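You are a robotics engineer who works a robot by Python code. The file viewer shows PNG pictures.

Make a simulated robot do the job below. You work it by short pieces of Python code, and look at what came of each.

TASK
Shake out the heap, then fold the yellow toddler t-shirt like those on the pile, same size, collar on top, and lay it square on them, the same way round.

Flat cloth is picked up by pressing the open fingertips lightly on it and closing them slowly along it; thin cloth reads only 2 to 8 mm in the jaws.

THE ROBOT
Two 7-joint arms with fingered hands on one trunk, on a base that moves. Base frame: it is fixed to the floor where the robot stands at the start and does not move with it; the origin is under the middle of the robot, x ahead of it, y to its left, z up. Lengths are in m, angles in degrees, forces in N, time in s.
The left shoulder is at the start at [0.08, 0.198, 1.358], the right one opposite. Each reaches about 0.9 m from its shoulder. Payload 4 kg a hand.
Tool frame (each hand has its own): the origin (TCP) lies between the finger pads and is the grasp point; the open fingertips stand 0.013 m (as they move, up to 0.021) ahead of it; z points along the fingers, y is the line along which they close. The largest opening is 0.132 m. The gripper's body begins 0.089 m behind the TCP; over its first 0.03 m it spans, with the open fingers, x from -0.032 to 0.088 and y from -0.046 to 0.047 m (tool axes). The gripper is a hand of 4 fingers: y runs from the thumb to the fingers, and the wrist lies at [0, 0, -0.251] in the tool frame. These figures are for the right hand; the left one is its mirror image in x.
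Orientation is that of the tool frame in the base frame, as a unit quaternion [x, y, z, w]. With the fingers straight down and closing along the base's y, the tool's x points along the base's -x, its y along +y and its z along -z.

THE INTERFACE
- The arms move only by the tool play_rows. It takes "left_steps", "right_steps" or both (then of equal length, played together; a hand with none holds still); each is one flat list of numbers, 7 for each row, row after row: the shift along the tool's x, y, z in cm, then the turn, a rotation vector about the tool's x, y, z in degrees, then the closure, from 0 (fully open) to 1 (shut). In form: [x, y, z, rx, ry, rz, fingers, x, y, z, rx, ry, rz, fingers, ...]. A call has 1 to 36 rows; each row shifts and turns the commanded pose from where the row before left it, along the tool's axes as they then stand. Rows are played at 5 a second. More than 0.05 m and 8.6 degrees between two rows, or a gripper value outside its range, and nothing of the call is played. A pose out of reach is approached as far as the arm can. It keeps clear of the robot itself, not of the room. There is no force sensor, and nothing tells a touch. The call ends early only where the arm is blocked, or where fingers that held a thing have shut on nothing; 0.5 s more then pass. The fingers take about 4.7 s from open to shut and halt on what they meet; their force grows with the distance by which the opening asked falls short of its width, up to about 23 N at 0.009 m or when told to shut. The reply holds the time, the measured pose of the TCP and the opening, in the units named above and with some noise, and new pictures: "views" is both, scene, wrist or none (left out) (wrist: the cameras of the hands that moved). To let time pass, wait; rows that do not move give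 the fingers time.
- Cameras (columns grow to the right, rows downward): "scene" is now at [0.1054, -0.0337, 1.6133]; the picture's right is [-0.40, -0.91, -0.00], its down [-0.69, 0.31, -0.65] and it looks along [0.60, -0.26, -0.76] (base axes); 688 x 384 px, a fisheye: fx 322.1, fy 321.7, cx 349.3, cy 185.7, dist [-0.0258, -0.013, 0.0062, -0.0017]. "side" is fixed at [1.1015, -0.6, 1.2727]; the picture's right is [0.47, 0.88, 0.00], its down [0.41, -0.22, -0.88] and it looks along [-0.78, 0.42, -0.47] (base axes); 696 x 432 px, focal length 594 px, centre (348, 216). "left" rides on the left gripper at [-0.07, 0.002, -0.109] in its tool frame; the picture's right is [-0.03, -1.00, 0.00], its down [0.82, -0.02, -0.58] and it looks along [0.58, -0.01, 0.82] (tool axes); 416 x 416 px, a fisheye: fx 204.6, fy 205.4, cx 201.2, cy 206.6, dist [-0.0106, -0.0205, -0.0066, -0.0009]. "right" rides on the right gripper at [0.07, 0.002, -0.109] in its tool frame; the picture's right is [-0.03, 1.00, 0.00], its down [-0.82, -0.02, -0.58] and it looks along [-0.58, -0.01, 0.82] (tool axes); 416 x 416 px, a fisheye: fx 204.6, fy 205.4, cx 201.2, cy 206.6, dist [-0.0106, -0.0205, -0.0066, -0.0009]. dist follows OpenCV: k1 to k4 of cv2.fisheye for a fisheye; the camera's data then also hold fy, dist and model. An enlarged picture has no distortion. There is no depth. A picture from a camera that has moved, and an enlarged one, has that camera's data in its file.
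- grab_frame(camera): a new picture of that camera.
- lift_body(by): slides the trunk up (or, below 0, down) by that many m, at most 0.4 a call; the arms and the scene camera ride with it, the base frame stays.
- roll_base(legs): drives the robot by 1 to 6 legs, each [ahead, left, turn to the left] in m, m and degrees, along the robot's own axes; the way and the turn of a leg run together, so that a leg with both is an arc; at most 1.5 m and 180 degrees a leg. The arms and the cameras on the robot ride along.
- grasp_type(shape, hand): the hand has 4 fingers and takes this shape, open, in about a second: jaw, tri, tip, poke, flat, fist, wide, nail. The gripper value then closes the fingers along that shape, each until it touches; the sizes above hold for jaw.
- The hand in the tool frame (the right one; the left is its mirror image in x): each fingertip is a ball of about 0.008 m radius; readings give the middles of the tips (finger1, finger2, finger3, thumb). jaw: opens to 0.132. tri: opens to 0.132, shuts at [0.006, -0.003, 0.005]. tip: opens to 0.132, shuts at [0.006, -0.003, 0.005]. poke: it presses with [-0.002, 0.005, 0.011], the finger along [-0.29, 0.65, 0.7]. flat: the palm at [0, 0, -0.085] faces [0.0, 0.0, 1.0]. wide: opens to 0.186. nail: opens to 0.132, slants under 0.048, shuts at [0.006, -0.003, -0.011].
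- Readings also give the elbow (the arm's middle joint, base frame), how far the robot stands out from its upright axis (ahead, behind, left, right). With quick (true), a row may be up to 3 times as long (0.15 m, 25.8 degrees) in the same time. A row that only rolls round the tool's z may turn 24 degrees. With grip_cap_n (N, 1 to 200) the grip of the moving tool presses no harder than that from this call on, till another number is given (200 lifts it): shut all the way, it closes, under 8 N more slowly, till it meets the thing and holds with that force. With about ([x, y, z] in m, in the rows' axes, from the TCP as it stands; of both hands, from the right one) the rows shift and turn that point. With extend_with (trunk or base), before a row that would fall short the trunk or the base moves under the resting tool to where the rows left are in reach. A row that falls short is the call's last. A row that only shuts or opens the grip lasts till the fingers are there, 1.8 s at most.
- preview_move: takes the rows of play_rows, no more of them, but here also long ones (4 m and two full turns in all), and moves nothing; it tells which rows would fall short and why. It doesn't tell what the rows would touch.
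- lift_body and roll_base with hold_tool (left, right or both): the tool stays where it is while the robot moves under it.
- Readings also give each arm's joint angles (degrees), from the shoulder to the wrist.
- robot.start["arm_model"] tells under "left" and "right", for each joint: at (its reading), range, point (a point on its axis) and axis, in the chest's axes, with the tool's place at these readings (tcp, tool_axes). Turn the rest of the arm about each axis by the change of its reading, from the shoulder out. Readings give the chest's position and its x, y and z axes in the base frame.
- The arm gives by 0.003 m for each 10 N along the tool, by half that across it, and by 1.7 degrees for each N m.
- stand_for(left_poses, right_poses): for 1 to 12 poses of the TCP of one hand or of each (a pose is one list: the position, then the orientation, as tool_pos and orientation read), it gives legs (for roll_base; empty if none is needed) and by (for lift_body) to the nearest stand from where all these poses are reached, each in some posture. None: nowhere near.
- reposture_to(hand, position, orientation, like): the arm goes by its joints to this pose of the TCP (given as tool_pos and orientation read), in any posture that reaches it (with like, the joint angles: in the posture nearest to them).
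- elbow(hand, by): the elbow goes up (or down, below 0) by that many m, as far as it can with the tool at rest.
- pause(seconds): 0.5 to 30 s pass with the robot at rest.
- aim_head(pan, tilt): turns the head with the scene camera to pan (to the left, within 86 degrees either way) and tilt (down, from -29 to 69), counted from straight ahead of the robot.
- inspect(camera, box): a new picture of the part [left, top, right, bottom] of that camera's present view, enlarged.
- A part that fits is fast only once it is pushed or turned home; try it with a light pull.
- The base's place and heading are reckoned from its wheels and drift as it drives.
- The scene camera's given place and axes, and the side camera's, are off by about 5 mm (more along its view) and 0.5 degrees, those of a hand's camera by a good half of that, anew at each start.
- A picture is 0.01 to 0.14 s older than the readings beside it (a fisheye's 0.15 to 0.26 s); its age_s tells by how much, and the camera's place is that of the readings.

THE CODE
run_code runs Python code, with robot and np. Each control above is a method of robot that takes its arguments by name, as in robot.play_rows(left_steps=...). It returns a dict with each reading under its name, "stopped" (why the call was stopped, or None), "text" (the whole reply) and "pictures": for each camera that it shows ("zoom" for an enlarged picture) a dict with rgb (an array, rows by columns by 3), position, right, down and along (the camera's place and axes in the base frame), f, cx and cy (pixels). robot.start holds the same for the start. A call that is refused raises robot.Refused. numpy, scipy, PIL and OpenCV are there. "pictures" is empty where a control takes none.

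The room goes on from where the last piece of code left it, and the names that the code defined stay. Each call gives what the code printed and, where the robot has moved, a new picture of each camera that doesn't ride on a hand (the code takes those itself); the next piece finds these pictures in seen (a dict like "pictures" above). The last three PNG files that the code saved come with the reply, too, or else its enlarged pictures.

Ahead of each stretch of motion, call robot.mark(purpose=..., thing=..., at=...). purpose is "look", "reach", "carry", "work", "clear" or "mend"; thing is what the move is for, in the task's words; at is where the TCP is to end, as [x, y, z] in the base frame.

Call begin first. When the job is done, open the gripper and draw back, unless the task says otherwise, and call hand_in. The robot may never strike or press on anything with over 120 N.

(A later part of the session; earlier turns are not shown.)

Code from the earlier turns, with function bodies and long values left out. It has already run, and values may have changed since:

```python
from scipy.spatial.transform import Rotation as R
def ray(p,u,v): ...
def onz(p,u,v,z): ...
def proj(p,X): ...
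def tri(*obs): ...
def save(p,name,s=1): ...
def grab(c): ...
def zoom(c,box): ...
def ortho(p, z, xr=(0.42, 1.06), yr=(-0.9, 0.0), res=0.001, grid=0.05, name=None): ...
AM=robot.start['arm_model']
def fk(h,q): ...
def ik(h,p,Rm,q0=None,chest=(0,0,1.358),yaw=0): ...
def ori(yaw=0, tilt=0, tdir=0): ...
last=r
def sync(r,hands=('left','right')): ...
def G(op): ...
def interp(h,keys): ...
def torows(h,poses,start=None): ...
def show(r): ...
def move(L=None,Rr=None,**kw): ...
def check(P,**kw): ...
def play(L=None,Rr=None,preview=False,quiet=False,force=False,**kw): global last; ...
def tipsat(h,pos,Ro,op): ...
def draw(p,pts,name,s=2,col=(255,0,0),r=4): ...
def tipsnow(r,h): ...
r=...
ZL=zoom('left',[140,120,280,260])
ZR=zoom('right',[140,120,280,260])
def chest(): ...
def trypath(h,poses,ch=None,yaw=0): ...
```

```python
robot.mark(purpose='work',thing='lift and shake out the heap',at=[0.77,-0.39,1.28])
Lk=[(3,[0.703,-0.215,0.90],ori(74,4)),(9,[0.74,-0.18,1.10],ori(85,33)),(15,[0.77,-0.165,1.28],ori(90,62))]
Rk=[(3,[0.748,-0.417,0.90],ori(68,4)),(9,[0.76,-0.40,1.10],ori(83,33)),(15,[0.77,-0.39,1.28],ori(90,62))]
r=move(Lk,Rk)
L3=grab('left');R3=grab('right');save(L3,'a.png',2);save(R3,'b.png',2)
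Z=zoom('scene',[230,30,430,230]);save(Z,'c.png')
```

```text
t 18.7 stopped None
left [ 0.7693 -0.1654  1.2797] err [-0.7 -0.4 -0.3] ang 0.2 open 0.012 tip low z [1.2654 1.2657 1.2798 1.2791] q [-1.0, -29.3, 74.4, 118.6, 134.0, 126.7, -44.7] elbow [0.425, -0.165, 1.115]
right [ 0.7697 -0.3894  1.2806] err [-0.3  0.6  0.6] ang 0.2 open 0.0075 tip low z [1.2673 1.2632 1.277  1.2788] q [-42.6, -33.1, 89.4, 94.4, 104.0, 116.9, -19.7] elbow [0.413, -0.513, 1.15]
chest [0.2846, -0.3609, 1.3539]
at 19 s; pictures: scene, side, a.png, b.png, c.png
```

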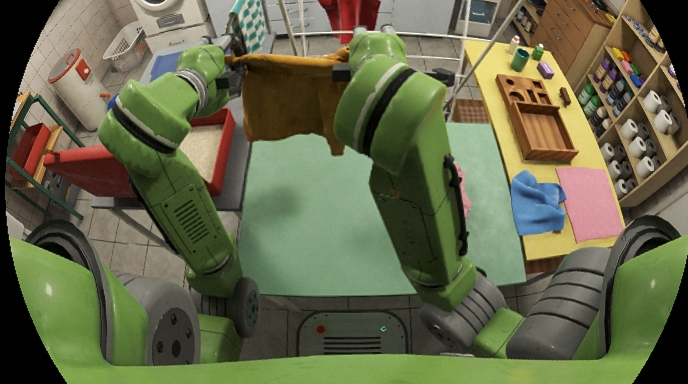

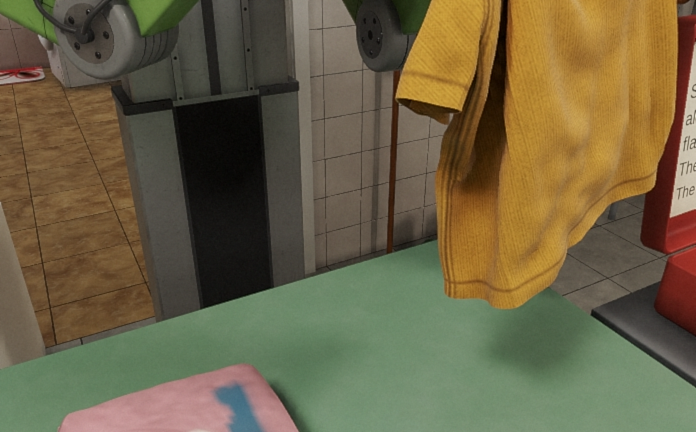

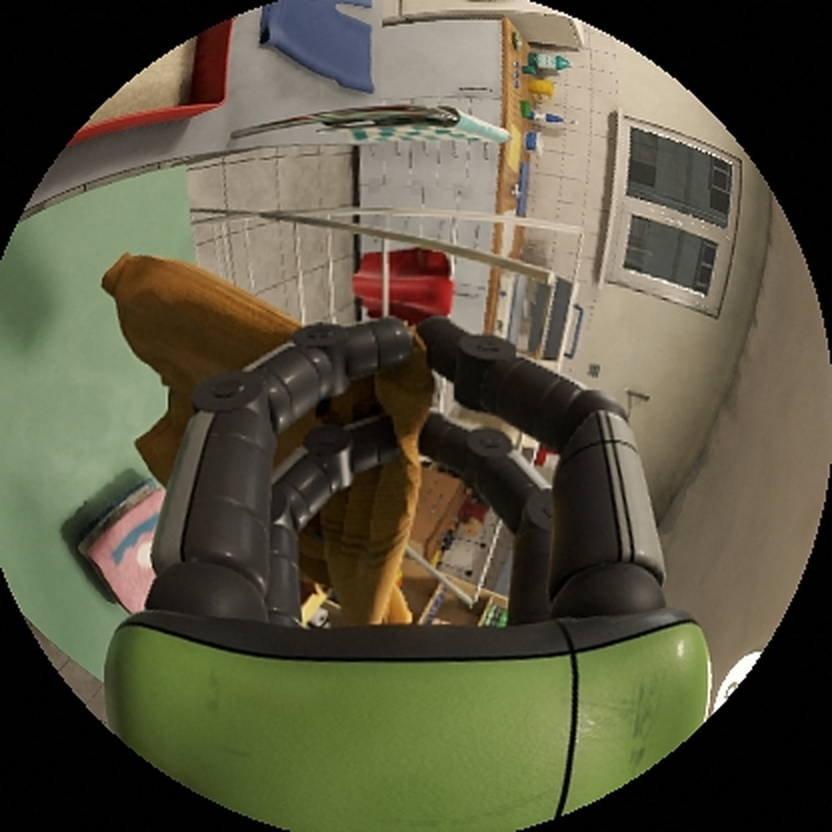

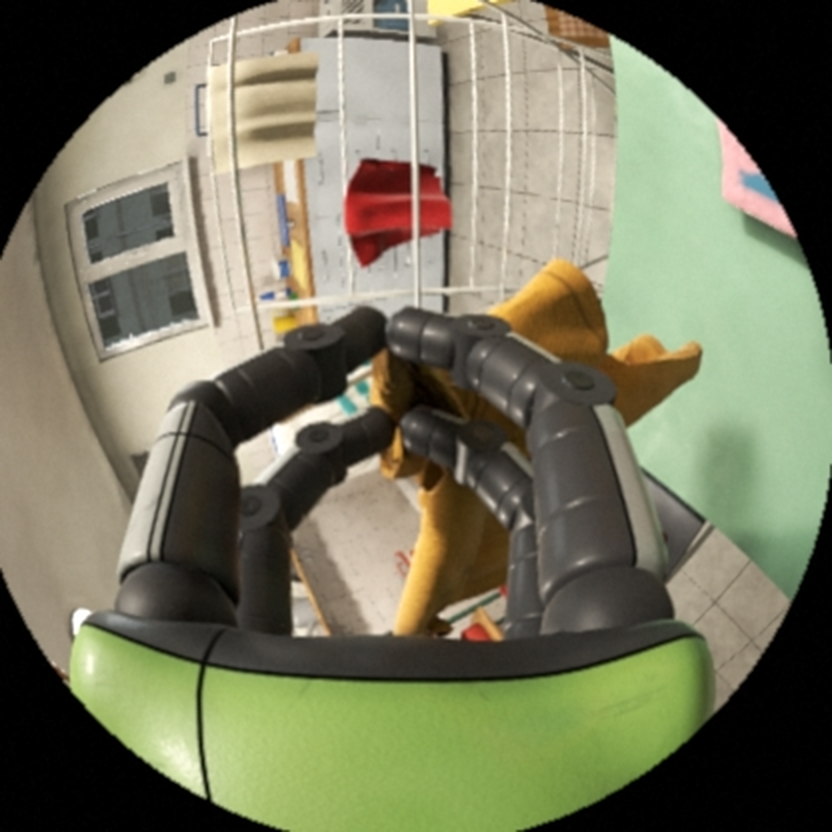

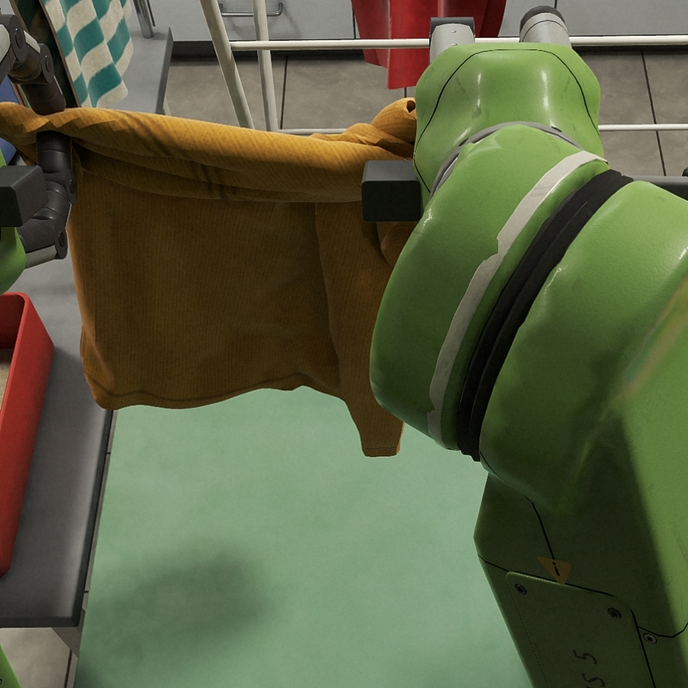

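```python
S3=grab('scene');D3=grab('side')
print('hem B',tri((Z,365,455),(D3,445,297)),tri((Z,398,453),(D3,445,297)))
print('hem A',tri((Z,108,408),(D3,652,192)))
ZK=zoom('scene',[30,80,260,230]);save(ZK,'a.png',1.3)
ZS=zoom('side',[370,0,696,320]);save(ZS,'b.png',1.6)
ZR=zoom('right',[200,110,370,260]);save(ZR,'c.png',2)
for nm,uv in (('lid top',(672,18)),('lid bot',(645,245))):
    o,d=ray(D3,*uv)
    for t in (0.7,0.8,0.9): print(nm,o+d*t,proj(S3,o+d*t))
```

```text
hem B (array([ 0.7797, -0.3273,  0.9776]), [0.0064662989674795545, 0.0064662989674794625]) (array([ 0.7845, -0.3436,  0.9827]), [0.0037711776915979973, 0.003771177691597988])
hem A (array([ 0.7974, -0.1324,  1.0318]), [0.010461686919606115, 0.010461686919605829])
lid top [ 0.7132 -0.0268  1.1693] [171.7357 134.557 ]
lid top [0.6577 0.0551 1.1546] [134.7512 164.8825]
lid top [0.6023 0.137  1.1398] [103.4799 193.3189]
lid bot [ 0.7753 -0.0702  0.9519] [231.2837 165.6948]
lid bot [0.7287 0.0055 0.9061] [207.2963 190.8517]
lid bot [0.6821 0.0812 0.8602] [186.6097 213.5883]
at 19 s; pictures: a.png, b.png, c.png
```

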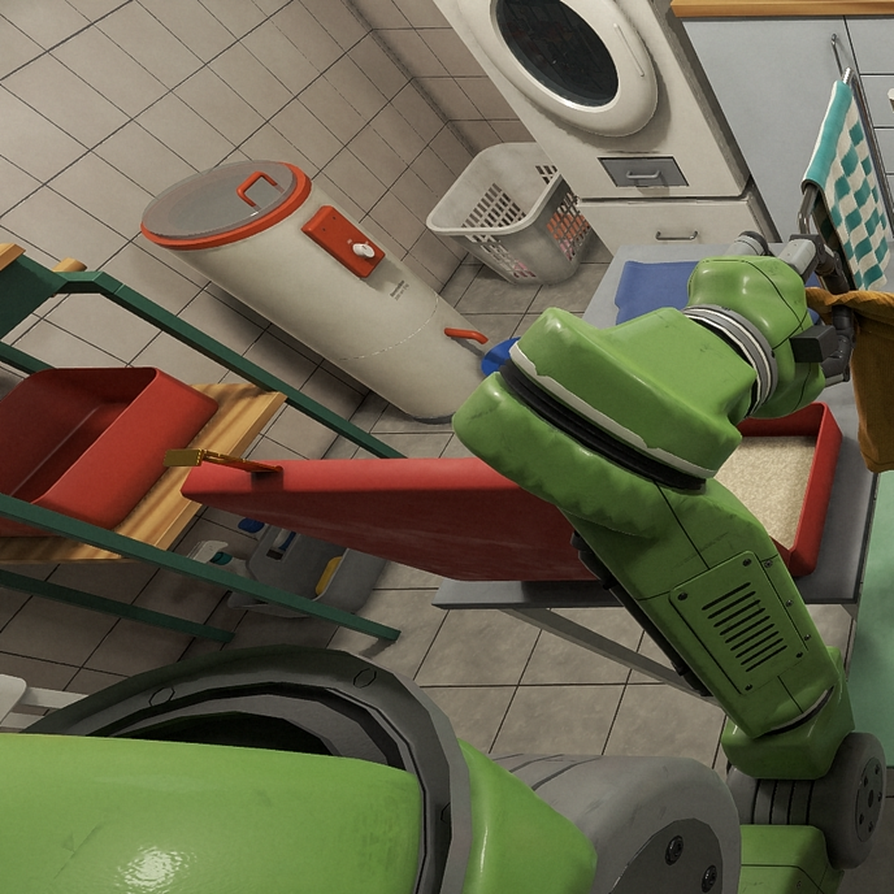

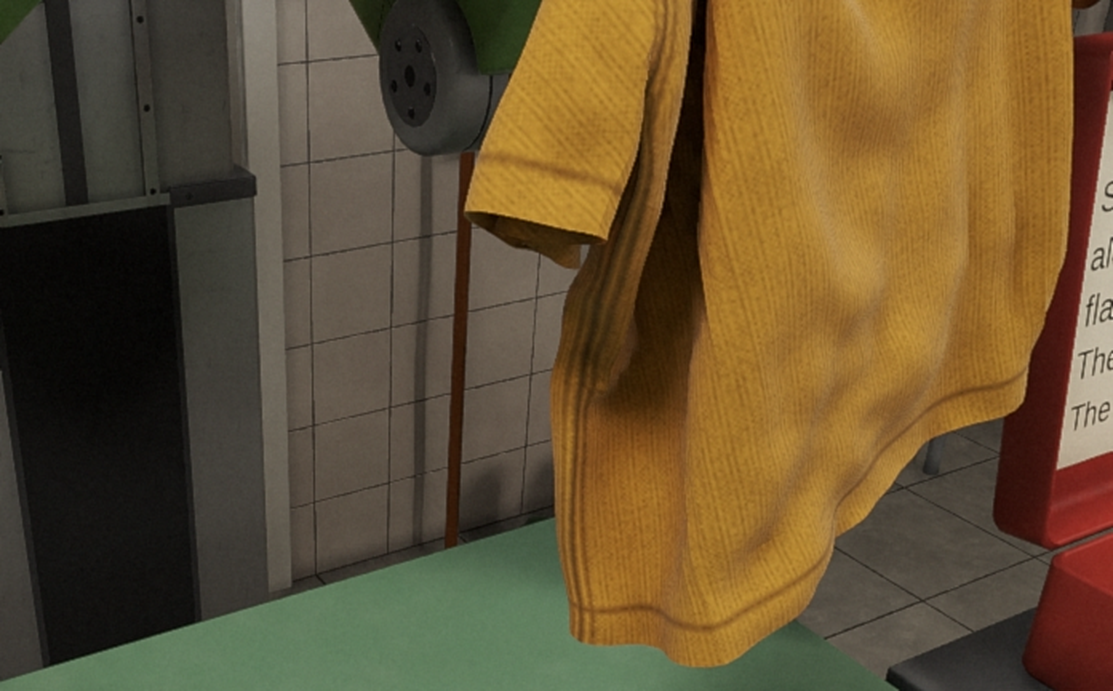

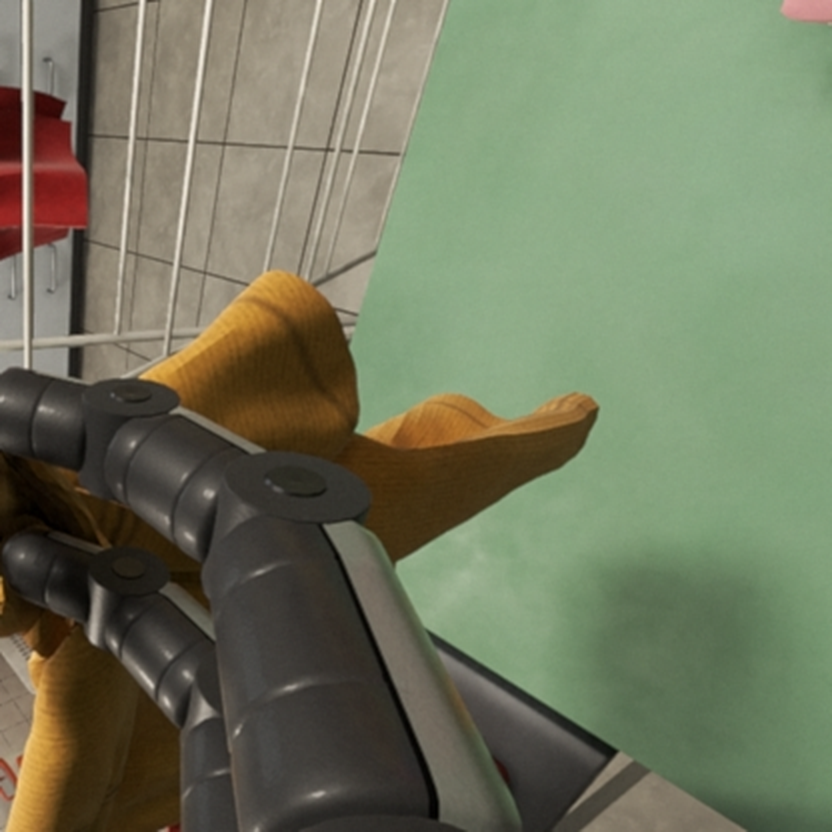

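```python
print('hem B',tri((ZR,595/2,405/2),(D3,445,297)),tri((ZR,595/2,405/2),(Z,398,453)))
robot.mark(purpose='work',thing='shake out the yellow t-shirt: let the sleeve drop',at=[0.76,-0.24,1.17])
Lk=[(5,[0.77,-0.255,1.22],ori(85,55,-10),1.0),(10,[0.77,-0.26,1.20],ori(78,50,-25),G(0.045)),(16,[0.735,-0.225,1.19],ori(70,55,-45),G(0.06))]
Rk=[(5,[0.77,-0.45,1.28]),(16,None)]
r=move(Lk,Rk)
L4=grab('left');R4=grab('right');save(L4,'a.png',2);save(R4,'b.png',2)
Z=zoom('scene',[290,30,490,230]);save(Z,'c.png')
```

```text
hem B (array([ 0.7817, -0.3374,  0.9797]), [0.0006475576586279673, 0.0006475576586280274]) (array([ 0.7743, -0.3458,  0.9974]), [0.002014157834028312, 0.0020141578340282205])
t 23.0 stopped None
left [ 0.7339 -0.2258  1.1904] err [-1.1 -0.8  0.4] ang 0.3 open 0.0586 tip low z [1.1448 1.1571 1.2135 1.2012] q [20.3, 7.3, 16.6, 140.7, 165.3, 161.2, -62.6] elbow [0.478, -0.121, 1.05]
right [ 0.7698 -0.4497  1.2804] err [-0.2  0.3  0.4] ang 0.1 open 0.0075 tip low z [1.2672 1.2629 1.2767 1.2786] q [-30.6, -38.8, 87.5, 105.0, 114.5, 116.2, -25.7] elbow [0.402, -0.536, 1.141]
chest [0.2848, -0.3609, 1.3554]
at 24 s; pictures: scene, side, a.png, b.png, c.png
```

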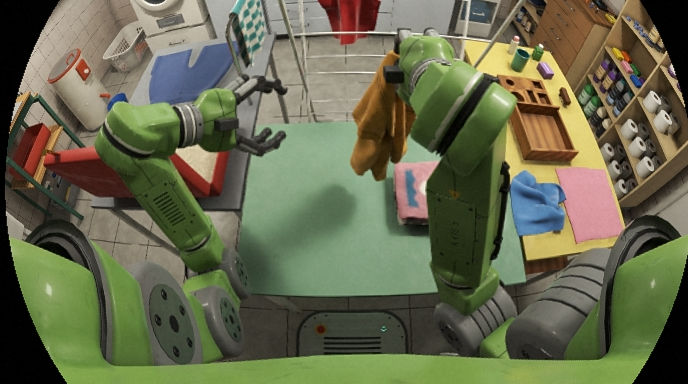

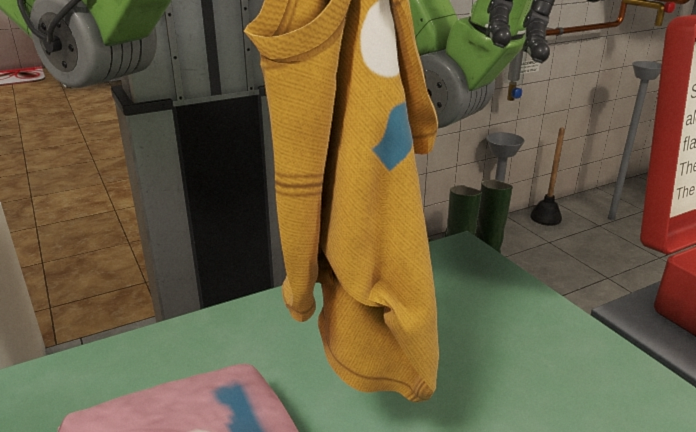

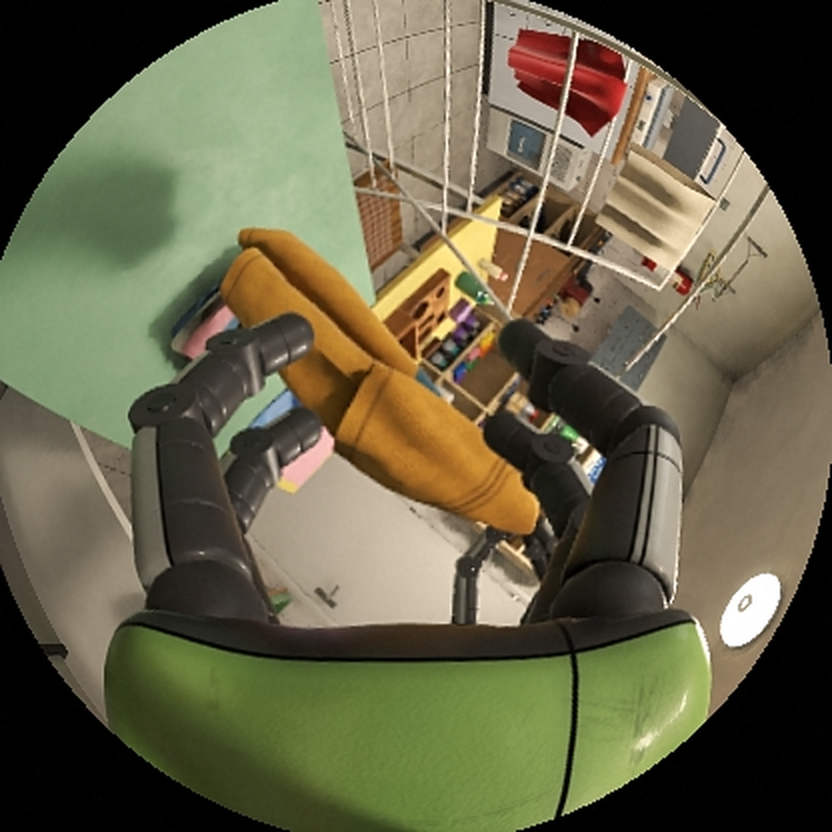

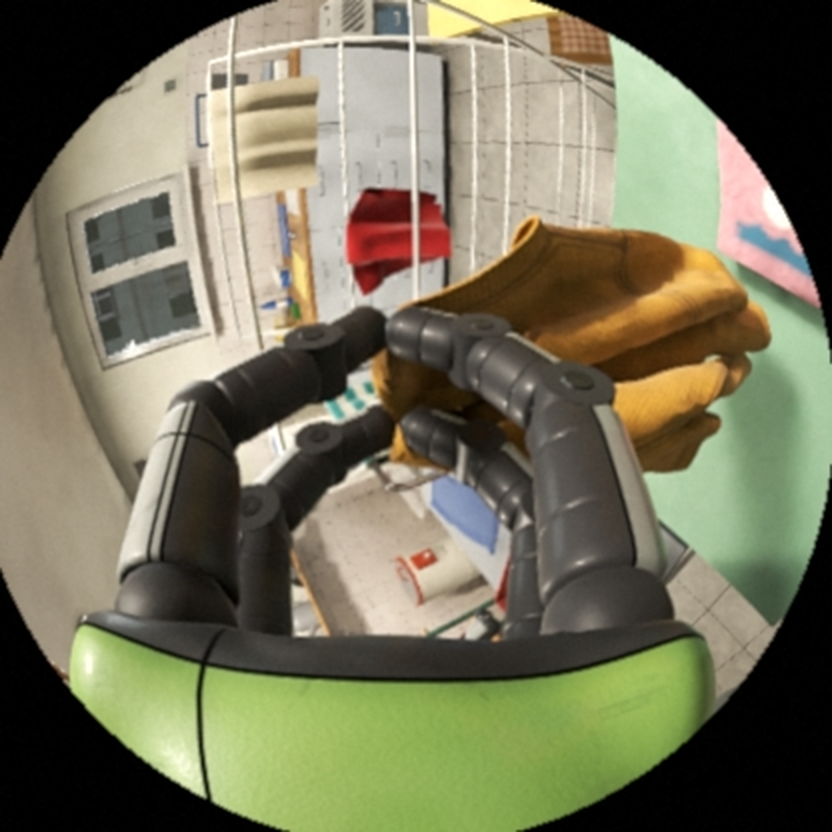

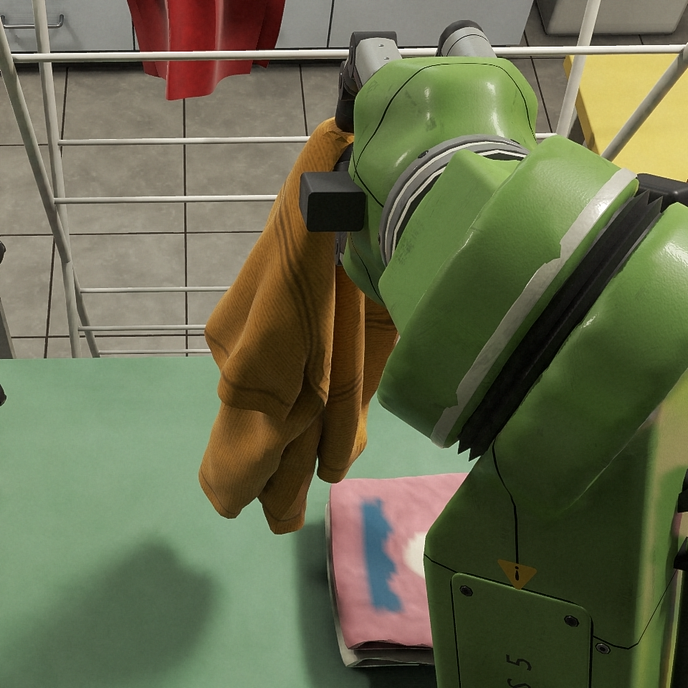

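```python
D4=grab('side')
ZL=zoom('left',[160,170,300,310]);save(ZL,'a.png',2)
ZR=zoom('right',[180,90,390,250]);save(ZR,'b.png',2)
ZS=zoom('side',[200,0,480,420]);save(ZS,'c.png',2)
print('neck tip A',tri((D4,246,30),(R4,533/2,215/2)))
print('shoulder A',tri((D4,276,184),(R4,625/2,232/2)))
print('cuff A',tri((D4,300,320),(R4,735/2,285/2)))
```

```text
neck tip A (array([ 0.7905, -0.4975,  1.211 ]), [0.002851098088124685, 0.002851098088124422])
shoulder A (array([ 0.8001, -0.489 ,  1.124 ]), [0.002098359284214161, 0.002098359284214248])
cuff A (array([ 0.764 , -0.463 ,  0.9893]), [0.0020921451968638183, 0.0020921451968638556])
at 27 s; pictures: a.png, b.png, c.png
```

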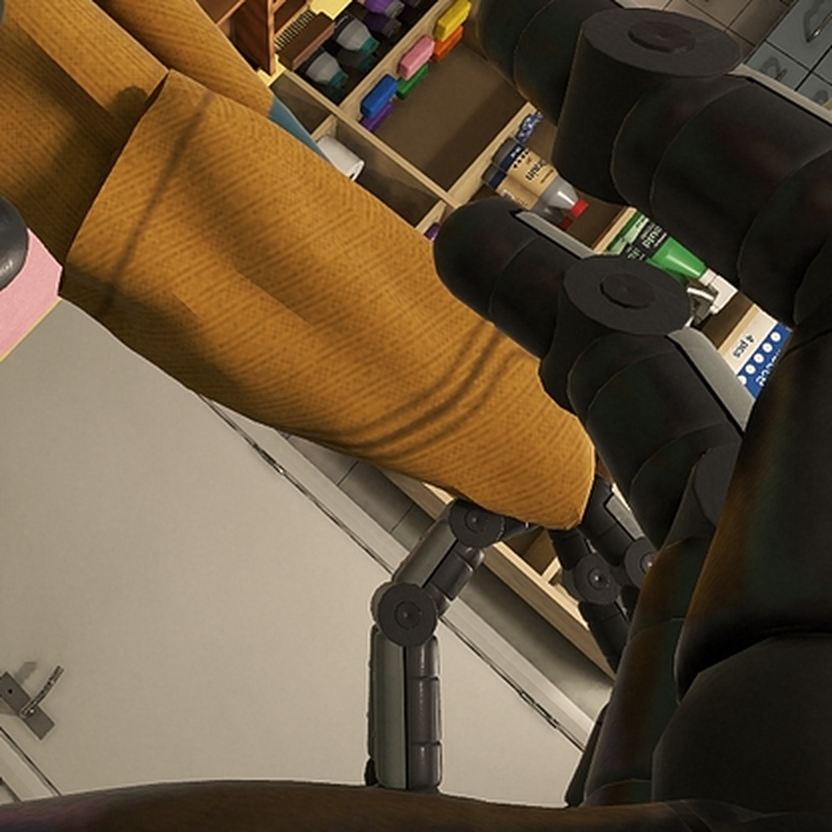

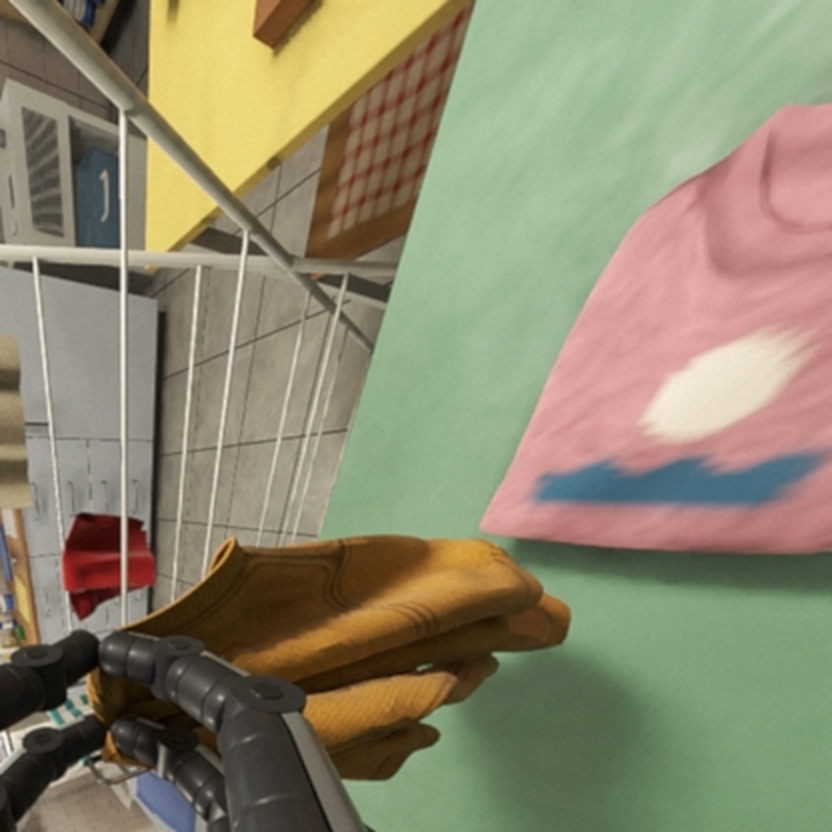

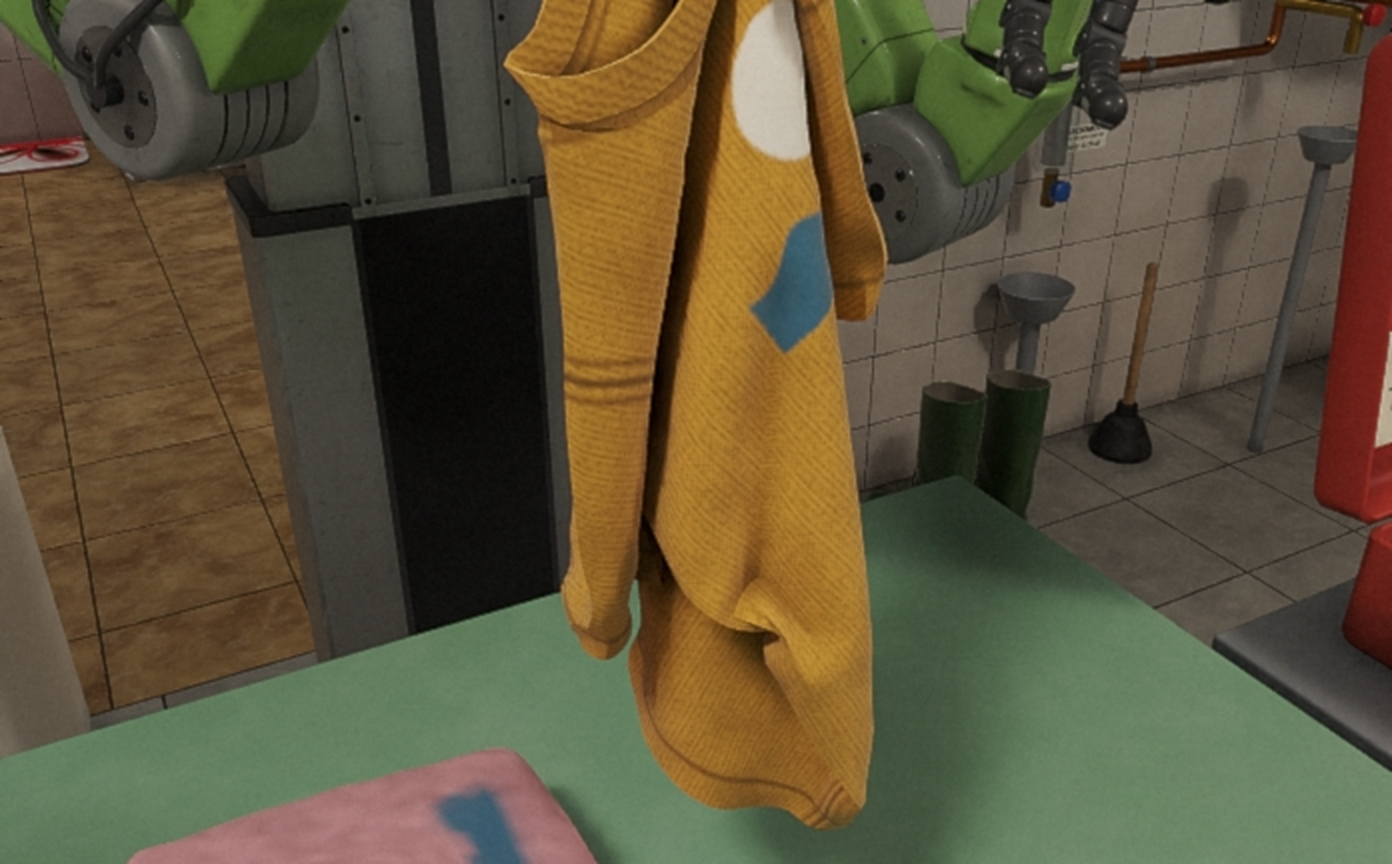

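```python
def side_ori(h,az,pitch=0):
    # fingers point along azimuth az, pitched down by pitch; closing axis level; camera below the hand
    a=np.radians(az);p=np.radians(pitch)
    z=np.array([np.cos(a)*np.cos(p),np.sin(a)*np.cos(p),-np.sin(p)])
    up=np.array([np.cos(a)*np.sin(p),np.sin(a)*np.sin(p),np.cos(p)])
    x=up if h=='left' else -up
    return R.from_matrix(np.c_[x,np.cross(z,x),z])
print((side_ori('left',-90)*ori(90,90,-90).inv()).magnitude(),(side_ori('right',90)*ori(90,90,90).inv()).magnitude())
Rk=[(14,[0.85,-0.39,1.275],ori(-10,54))]
Lk=[(14,[0.735,-0.335,1.125],side_ori('left',-38,8),G(0.06))]
for h,k in(('left',Lk),('right',Rk)):
    w,q=trypath(h,interp(h,k));print(h,w,q[-1].round(0),fk(h,q[-1])[2][3]+chest())
move(Lk,Rk,preview=True)
```

```text
3.964289135040461e-16 2.7194799110210365e-16
left 8.193006863565294 [-31. -28.   2. 147. 164.  48.  79.] [ 0.2636 -0.1023  1.039 ]
right 6.318340092243657e-06 [-31.   1.  68.  88. 107. 132.  64.] [ 0.5108 -0.4705  1.1592]
left max step 0.91 5.18
right max step 0.72 7.16
left hand would fall short: row 1, 2, 3, 4, 5, 6, 7, 8, 9, 10, 11, 12, 13, 14 (row 1: joint 4, 5, 6 at its end (1 is at the shoulder); short by 0.005 m and 3.0 degrees; another posture of the arm reaches the last pose; with extend_with the robot looks for a place from which the rows are in reach)
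left fingertips at the last pose, as now bent (base frame): [[0.715, -0.367, 1.106], [0.719, -0.37, 1.142], [0.763, -0.311, 1.142], [0.761, -0.308, 1.106]]
right fingertips at the last pose, as now bent (base frame): [[0.841, -0.381, 1.26], [0.863, -0.385, 1.289], [0.862, -0.399, 1.286], [0.84, -0.395, 1.257]]
at 27 s; pictures: scene, side
```

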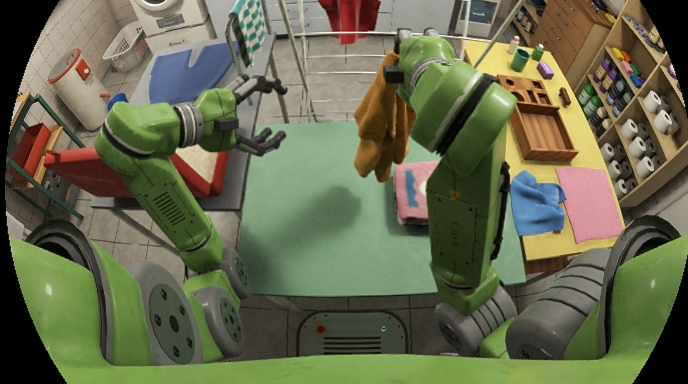

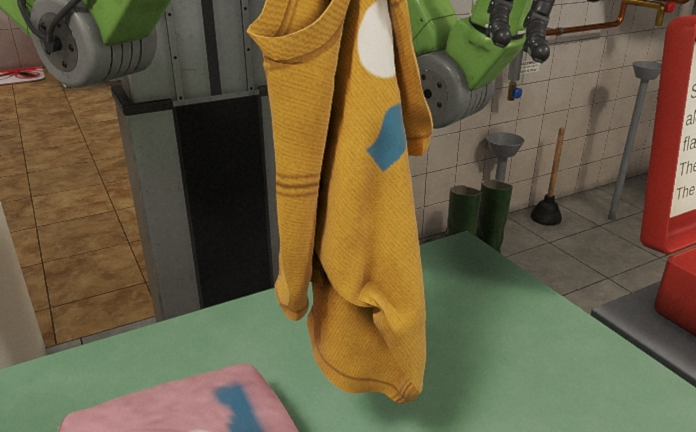

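```python
def allik(h,p,Ro,ch=None,yaw=0,n=14):
    m=AM[h];lo,hi=np.array(m['range']).T;rng=np.random.default_rng(0);out=[]
    for i in range(n):
        q0=np.r_[0,-10,50,70,rng.uniform(-150,150),rng.choice([-110,110]),rng.uniform(-150,150)]
        q,e=ik(h,p,Ro.as_matrix(),q0,chest=ch or chest(),yaw=yaw)
        if e<0.05 and not any(np.abs(q[4:]-o[4:]).max()<40 for o in out): out.append(q)
    return [o.round(0).tolist() for o in out]
print('down',allik('left',[0.7,-0.2,0.85],ori(90)))
print('fwd',allik('left',[0.77,-0.17,1.25],ori(90,60)))
for az in (0,-20,-40,-60,-90):
  for pitch in (0,25):
    print(az,pitch,allik('left',[0.79,-0.40,1.12],side_ori('left',az,pitch)))
print('in-tilt',allik('left',[0.83,-0.62,0.9],ori(0,40,-90),ch=(0.285,-0.45,1.355)))
```

```text
down [[-6.0, -13.0, 28.0, 94.0, 127.0, 139.0, -47.0], [-6.0, -15.0, 31.0, 92.0, 52.0, -138.0, -121.0]]
fwd [[-2.0, -8.0, 46.0, 133.0, 120.0, 145.0, -58.0], [-2.0, 0.0, 37.0, 139.0, 64.0, -155.0, -114.0]]
0 0 [[-54.0, -52.0, 85.0, 62.0, -69.0, -63.0, 11.0], [-54.0, -24.0, 35.0, 100.0, 87.0, 66.0, 136.0]]
0 25 [[-50.0, -40.0, 78.0, 80.0, -23.0, -85.0, -20.0], [-50.0, -22.0, 49.0, 100.0, 107.0, 94.0, 100.0]]
-20 0 [[-38.0, -66.0, 86.0, 73.0, -76.0, -22.0, -3.0], [-38.0, -31.0, 31.0, 112.0, 129.0, 32.0, 121.0], [-38.0, -34.0, 34.0, 110.0, -36.0, -32.0, -41.0]]
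-20 25 [[-37.0, -28.0, 47.0, 111.0, 141.0, 78.0, 82.0], [-37.0, -39.0, 63.0, 101.0, 2.0, -72.0, -54.0]]
-40 0 [[-18.0, -47.0, 57.0, 94.0, 67.0, -30.0, -139.0], [-18.0, -41.0, 47.0, 101.0, -134.0, 32.0, 31.0]]
-40 25 [[-20.0, -63.0, 95.0, 78.0, 40.0, -57.0, -100.0]]
-60 0 [[-4.0, -55.0, 95.0, 51.0, -108.0, 66.0, -17.0], [-4.0, -17.0, 25.0, 106.0, 94.0, -70.0, -134.0]]
-60 25 [[-7.0, -50.0, 95.0, 65.0, 74.0, -81.0, -120.0], [-7.0, -43.0, 85.0, 73.0, -155.0, 84.0, 16.0]]
-90 0 [[2.0, -12.0, 63.0, 46.0, -126.0, 112.0, -29.0], [2.0, 2.0, 29.0, 76.0, 127.0, -112.0, -126.0]]
-90 25 [[-1.0, -9.0, 68.0, 56.0, -156.0, 123.0, -20.0], [-1.0, 5.0, 37.0, 82.0, 114.0, -129.0, -102.0]]
in-tilt [[-24.0, 18.0, 33.0, 41.0, 64.0, -91.0, 137.0], [-24.0, 15.0, 56.0, 11.0, -164.0, 81.0, -100.0]]
at 27 s; pictures: none, as the robot has not moved
```

```python
Rk=[(14,[0.865,-0.335,1.275],ori(-5,54))]
Lk=[(5,[0.735,-0.235,1.17],ori(75,62,-22),G(0.06)),(14,[0.74,-0.30,1.14],side_ori('left',-14,14),G(0.06))]
for h,k in(('left',Lk),('right',Rk)):
    w,q=trypath(h,interp(h,k));print(h,w,q[-1].round(0),fk(h,q[-1])[2][3]+chest())
robot.mark(purpose='reach',thing='free shoulder of the yellow t-shirt',at=[0.82,-0.36,1.12])
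r=move(Lk,Rk)
robot.pause(seconds=1.0)
L5=grab('left');R5=grab('right');save(L5,'a.png',2);save(R5,'b.png',2)
Z=zoom('scene',[250,20,450,220]);save(Z,'c.png')
```

```text
left 1.6150634596827145 [-29. -30.  13. 146. 144.  64.  87.] [ 0.2753 -0.1132  1.0395]
right 7.44055393985862e-06 [-37.   8.  64.  79. 105. 127.  67.] [ 0.5192 -0.4414  1.1722]
left max step 1.07 9.67
right max step 1.07 6.8
left hand would fall short: row 6, 7, 8, 9, 10, 11 (row 6: joint 4, 5 at its end (1 is at the shoulder); short by 0.004 m and 4.0 degrees; another posture of the arm reaches the last pose; with extend_with the robot looks for a place from which the rows are in reach)
left fingertips at the last pose, as now bent (base frame): [[0.732, -0.337, 1.121], [0.741, -0.339, 1.156], [0.757, -0.267, 1.156], [0.75, -0.264, 1.121]]
right fingertips at the last pose, as now bent (base frame): [[0.855, -0.328, 1.26], [0.877, -0.328, 1.289], [0.877, -0.343, 1.287], [0.856, -0.342, 1.257]]
Traceback (most recent call last):
  File "code24", line 7, in <module>
    r=move(Lk,Rk)
  File "code12", line 51, in move
    return play(interp('left',L) if L else None,interp('right',Rr) if Rr else None,**kw)
  File "code13", line 19, in play
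    if not preview: raise RuntimeError('not played')
                    ^^^^^^^^^^^^^^^^^^^^^^^^^^^^^^^^
RuntimeError: not played
at 27 s; pictures: scene, side
```

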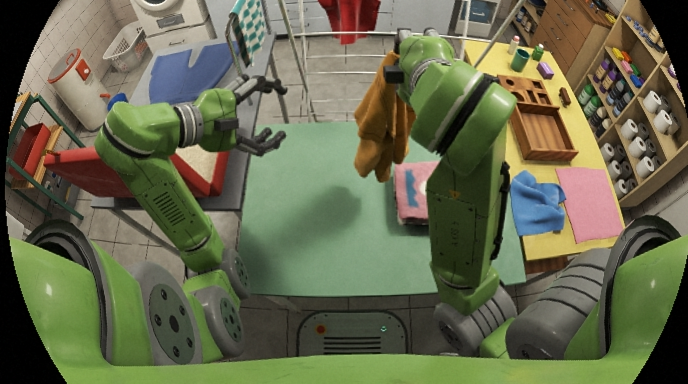

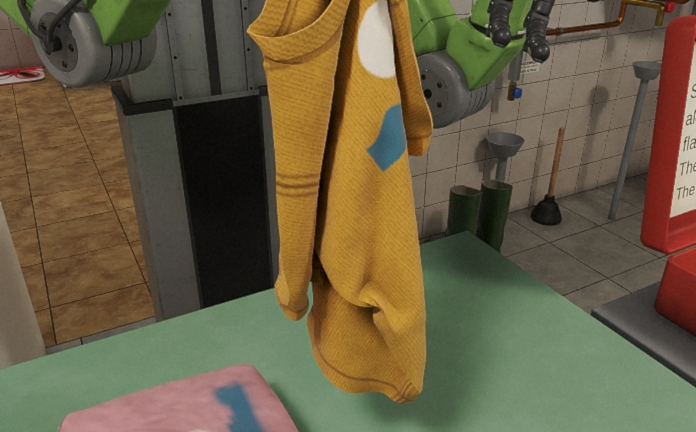

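```python
Rk=[(16,[0.895,-0.35,1.275],ori(-5,54))]
Lk=[(5,[0.755,-0.228,1.175],ori(72,60,-20),G(0.06)),(16,[0.775,-0.325,1.14],side_ori('left',-10,14),G(0.06))]
for h,k in(('left',Lk),('right',Rk)):
    w,q=trypath(h,interp(h,k));print(h,w,q[-1].round(0),fk(h,q[-1])[2][3]+chest())
robot.mark(purpose='reach',thing='free shoulder of the yellow t-shirt',at=[0.85,-0.37,1.12])
r=move(Lk,Rk)
L5=grab('left');R5=grab('right');save(L5,'a.png',2);save(R5,'b.png',2)
Z=zoom('scene',[250,20,450,220]);save(Z,'c.png')
```

```text
left 0.6637503416646483 [-35. -16.   6. 143. 132.  72.  91.] [ 0.3302 -0.1392  1.0221]
right 6.232196462423174e-06 [-32.  11.  62.  77. 111. 124.  68.] [ 0.536  -0.4485  1.1769]
left max step 1.45 8.47
right max step 1.0 5.95
left hand would fall short: row 8 (row 8: joint 4, 5 at its end (1 is at the shoulder); short by 0.002 m and 3.0 degrees; another posture of the arm reaches the last pose; with extend_with the robot looks for a place from which the rows are in reach)
left fingertips at the last pose, as now bent (base frame): [[0.77, -0.363, 1.121], [0.778, -0.364, 1.156], [0.79, -0.291, 1.156], [0.783, -0.289, 1.121]]
right fingertips at the last pose, as now bent (base frame): [[0.886, -0.343, 1.26], [0.907, -0.343, 1.289], [0.908, -0.358, 1.287], [0.886, -0.357, 1.257]]
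Traceback (most recent call last):
  File "code25", line 7, in <module>
    r=move(Lk,Rk)
  File "code12", line 51, in move
    return play(interp('left',L) if L else None,interp('right',Rr) if Rr else None,**kw)
  File "code13", line 19, in play
    if not preview: raise RuntimeError('not played')
                    ^^^^^^^^^^^^^^^^^^^^^^^^^^^^^^^^
RuntimeError: not played
at 27 s; pictures: scene, side
```

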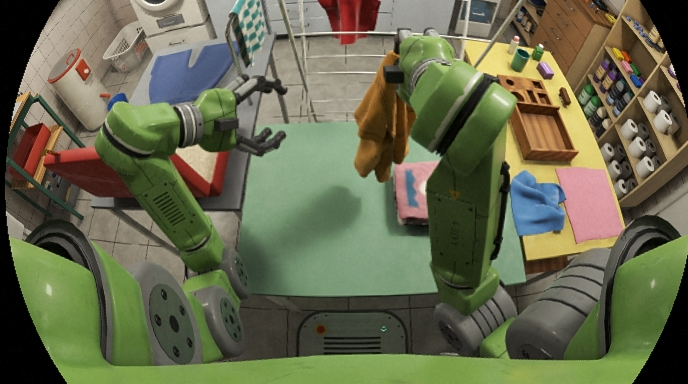

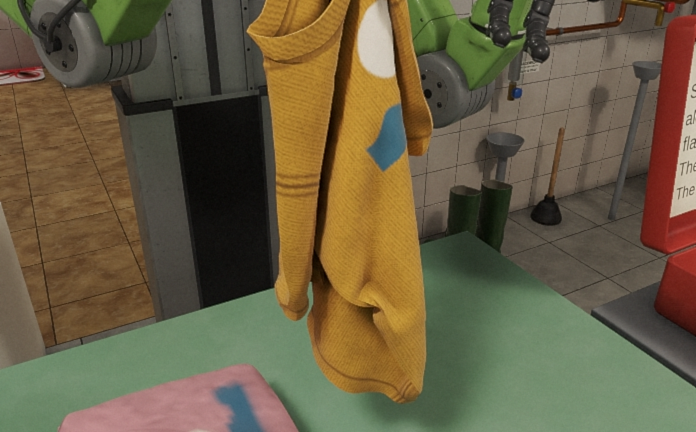

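```python
Lk=[(5,[0.765,-0.24,1.165],ori(72,58,-12),G(0.06)),(17,[0.778,-0.33,1.14],side_ori('left',-10,14),G(0.06))]
Rk=[(15,[0.895,-0.35,1.275],ori(-5,54))]
r=move(Lk,Rk)
L5=grab('left');R5=grab('right');save(L5,'a.png',2);save(R5,'b.png',2)
Z=zoom('scene',[250,20,450,220]);save(Z,'c.png')
```

```text
t 32.1 stopped None
left [ 0.7771 -0.3313  1.1402] err [-0.9 -1.3  0.2] ang 0.2 open 0.0588 tip low z [1.1131 1.148  1.1481 1.1135] q [-36.2, -13.4, 1.9, 143.8, 130.8, 72.0, 91.6] elbow [0.333, -0.142, 1.023]
right [ 0.8941 -0.3496  1.2756] err [-0.9  0.4  0.6] ang 0.2 open 0.0066 tip low z [1.2527 1.2811 1.2792 1.2497] q [-32.5, 13.1, 57.6, 80.9, 109.5, 125.8, 65.7] elbow [0.539, -0.447, 1.173]
chest [0.2854, -0.3606, 1.3576]
at 33 s; pictures: scene, side, a.png, b.png, c.png
```

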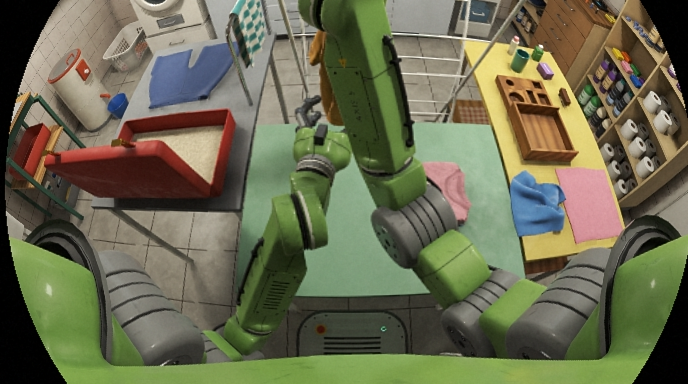

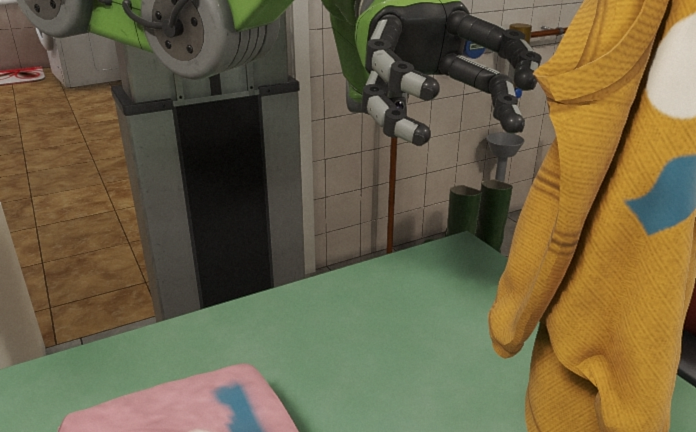

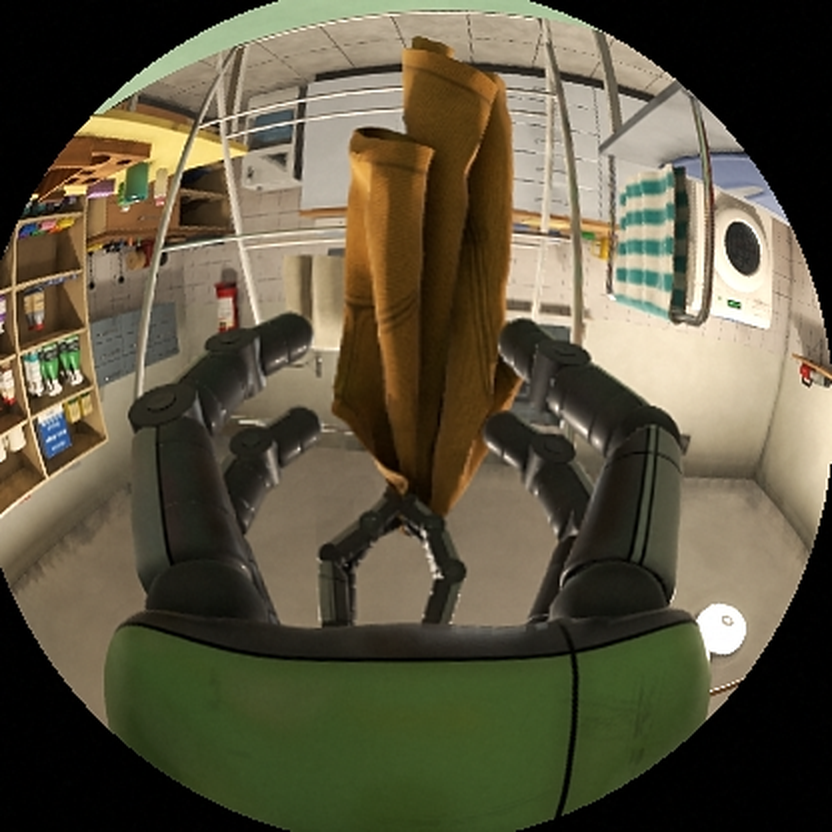

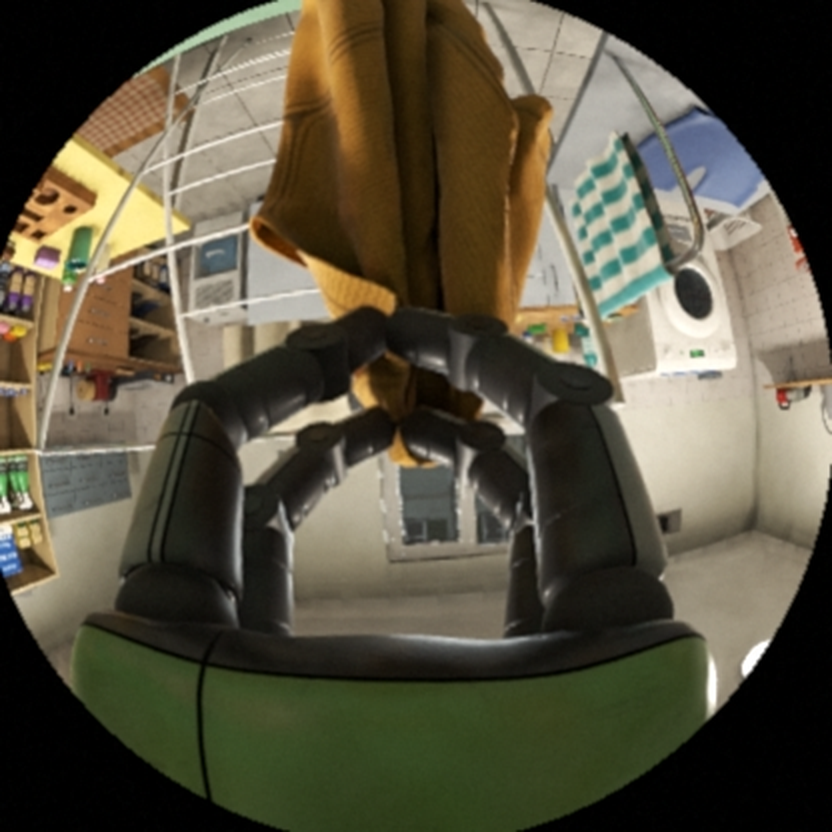

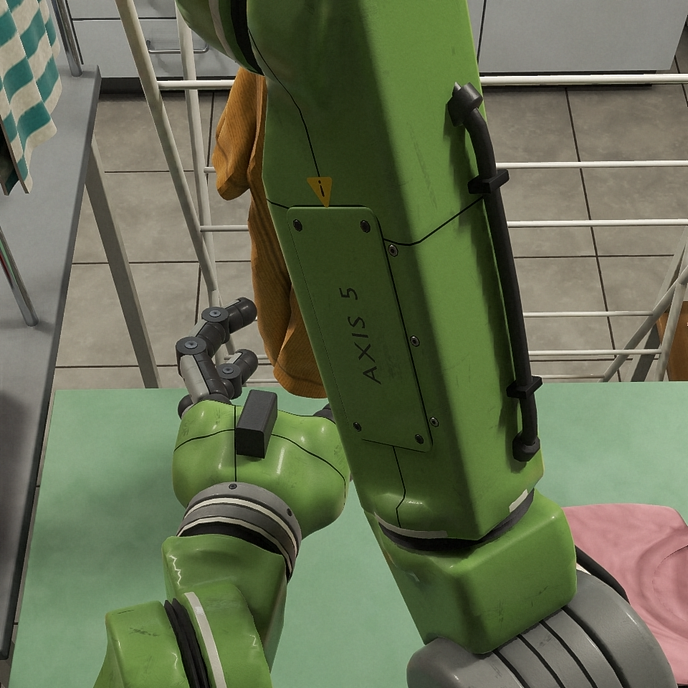

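```python
ZL=zoom('left',[140,110,280,250]);save(ZL,'a.png',2)
ZR=zoom('right',[110,10,250,170]);save(ZR,'b.png',2)
ZS=zoom('side',[450,20,696,380]);save(ZS,'c.png',2)
```

```text
at 35 s; pictures: a.png, b.png, c.png
```

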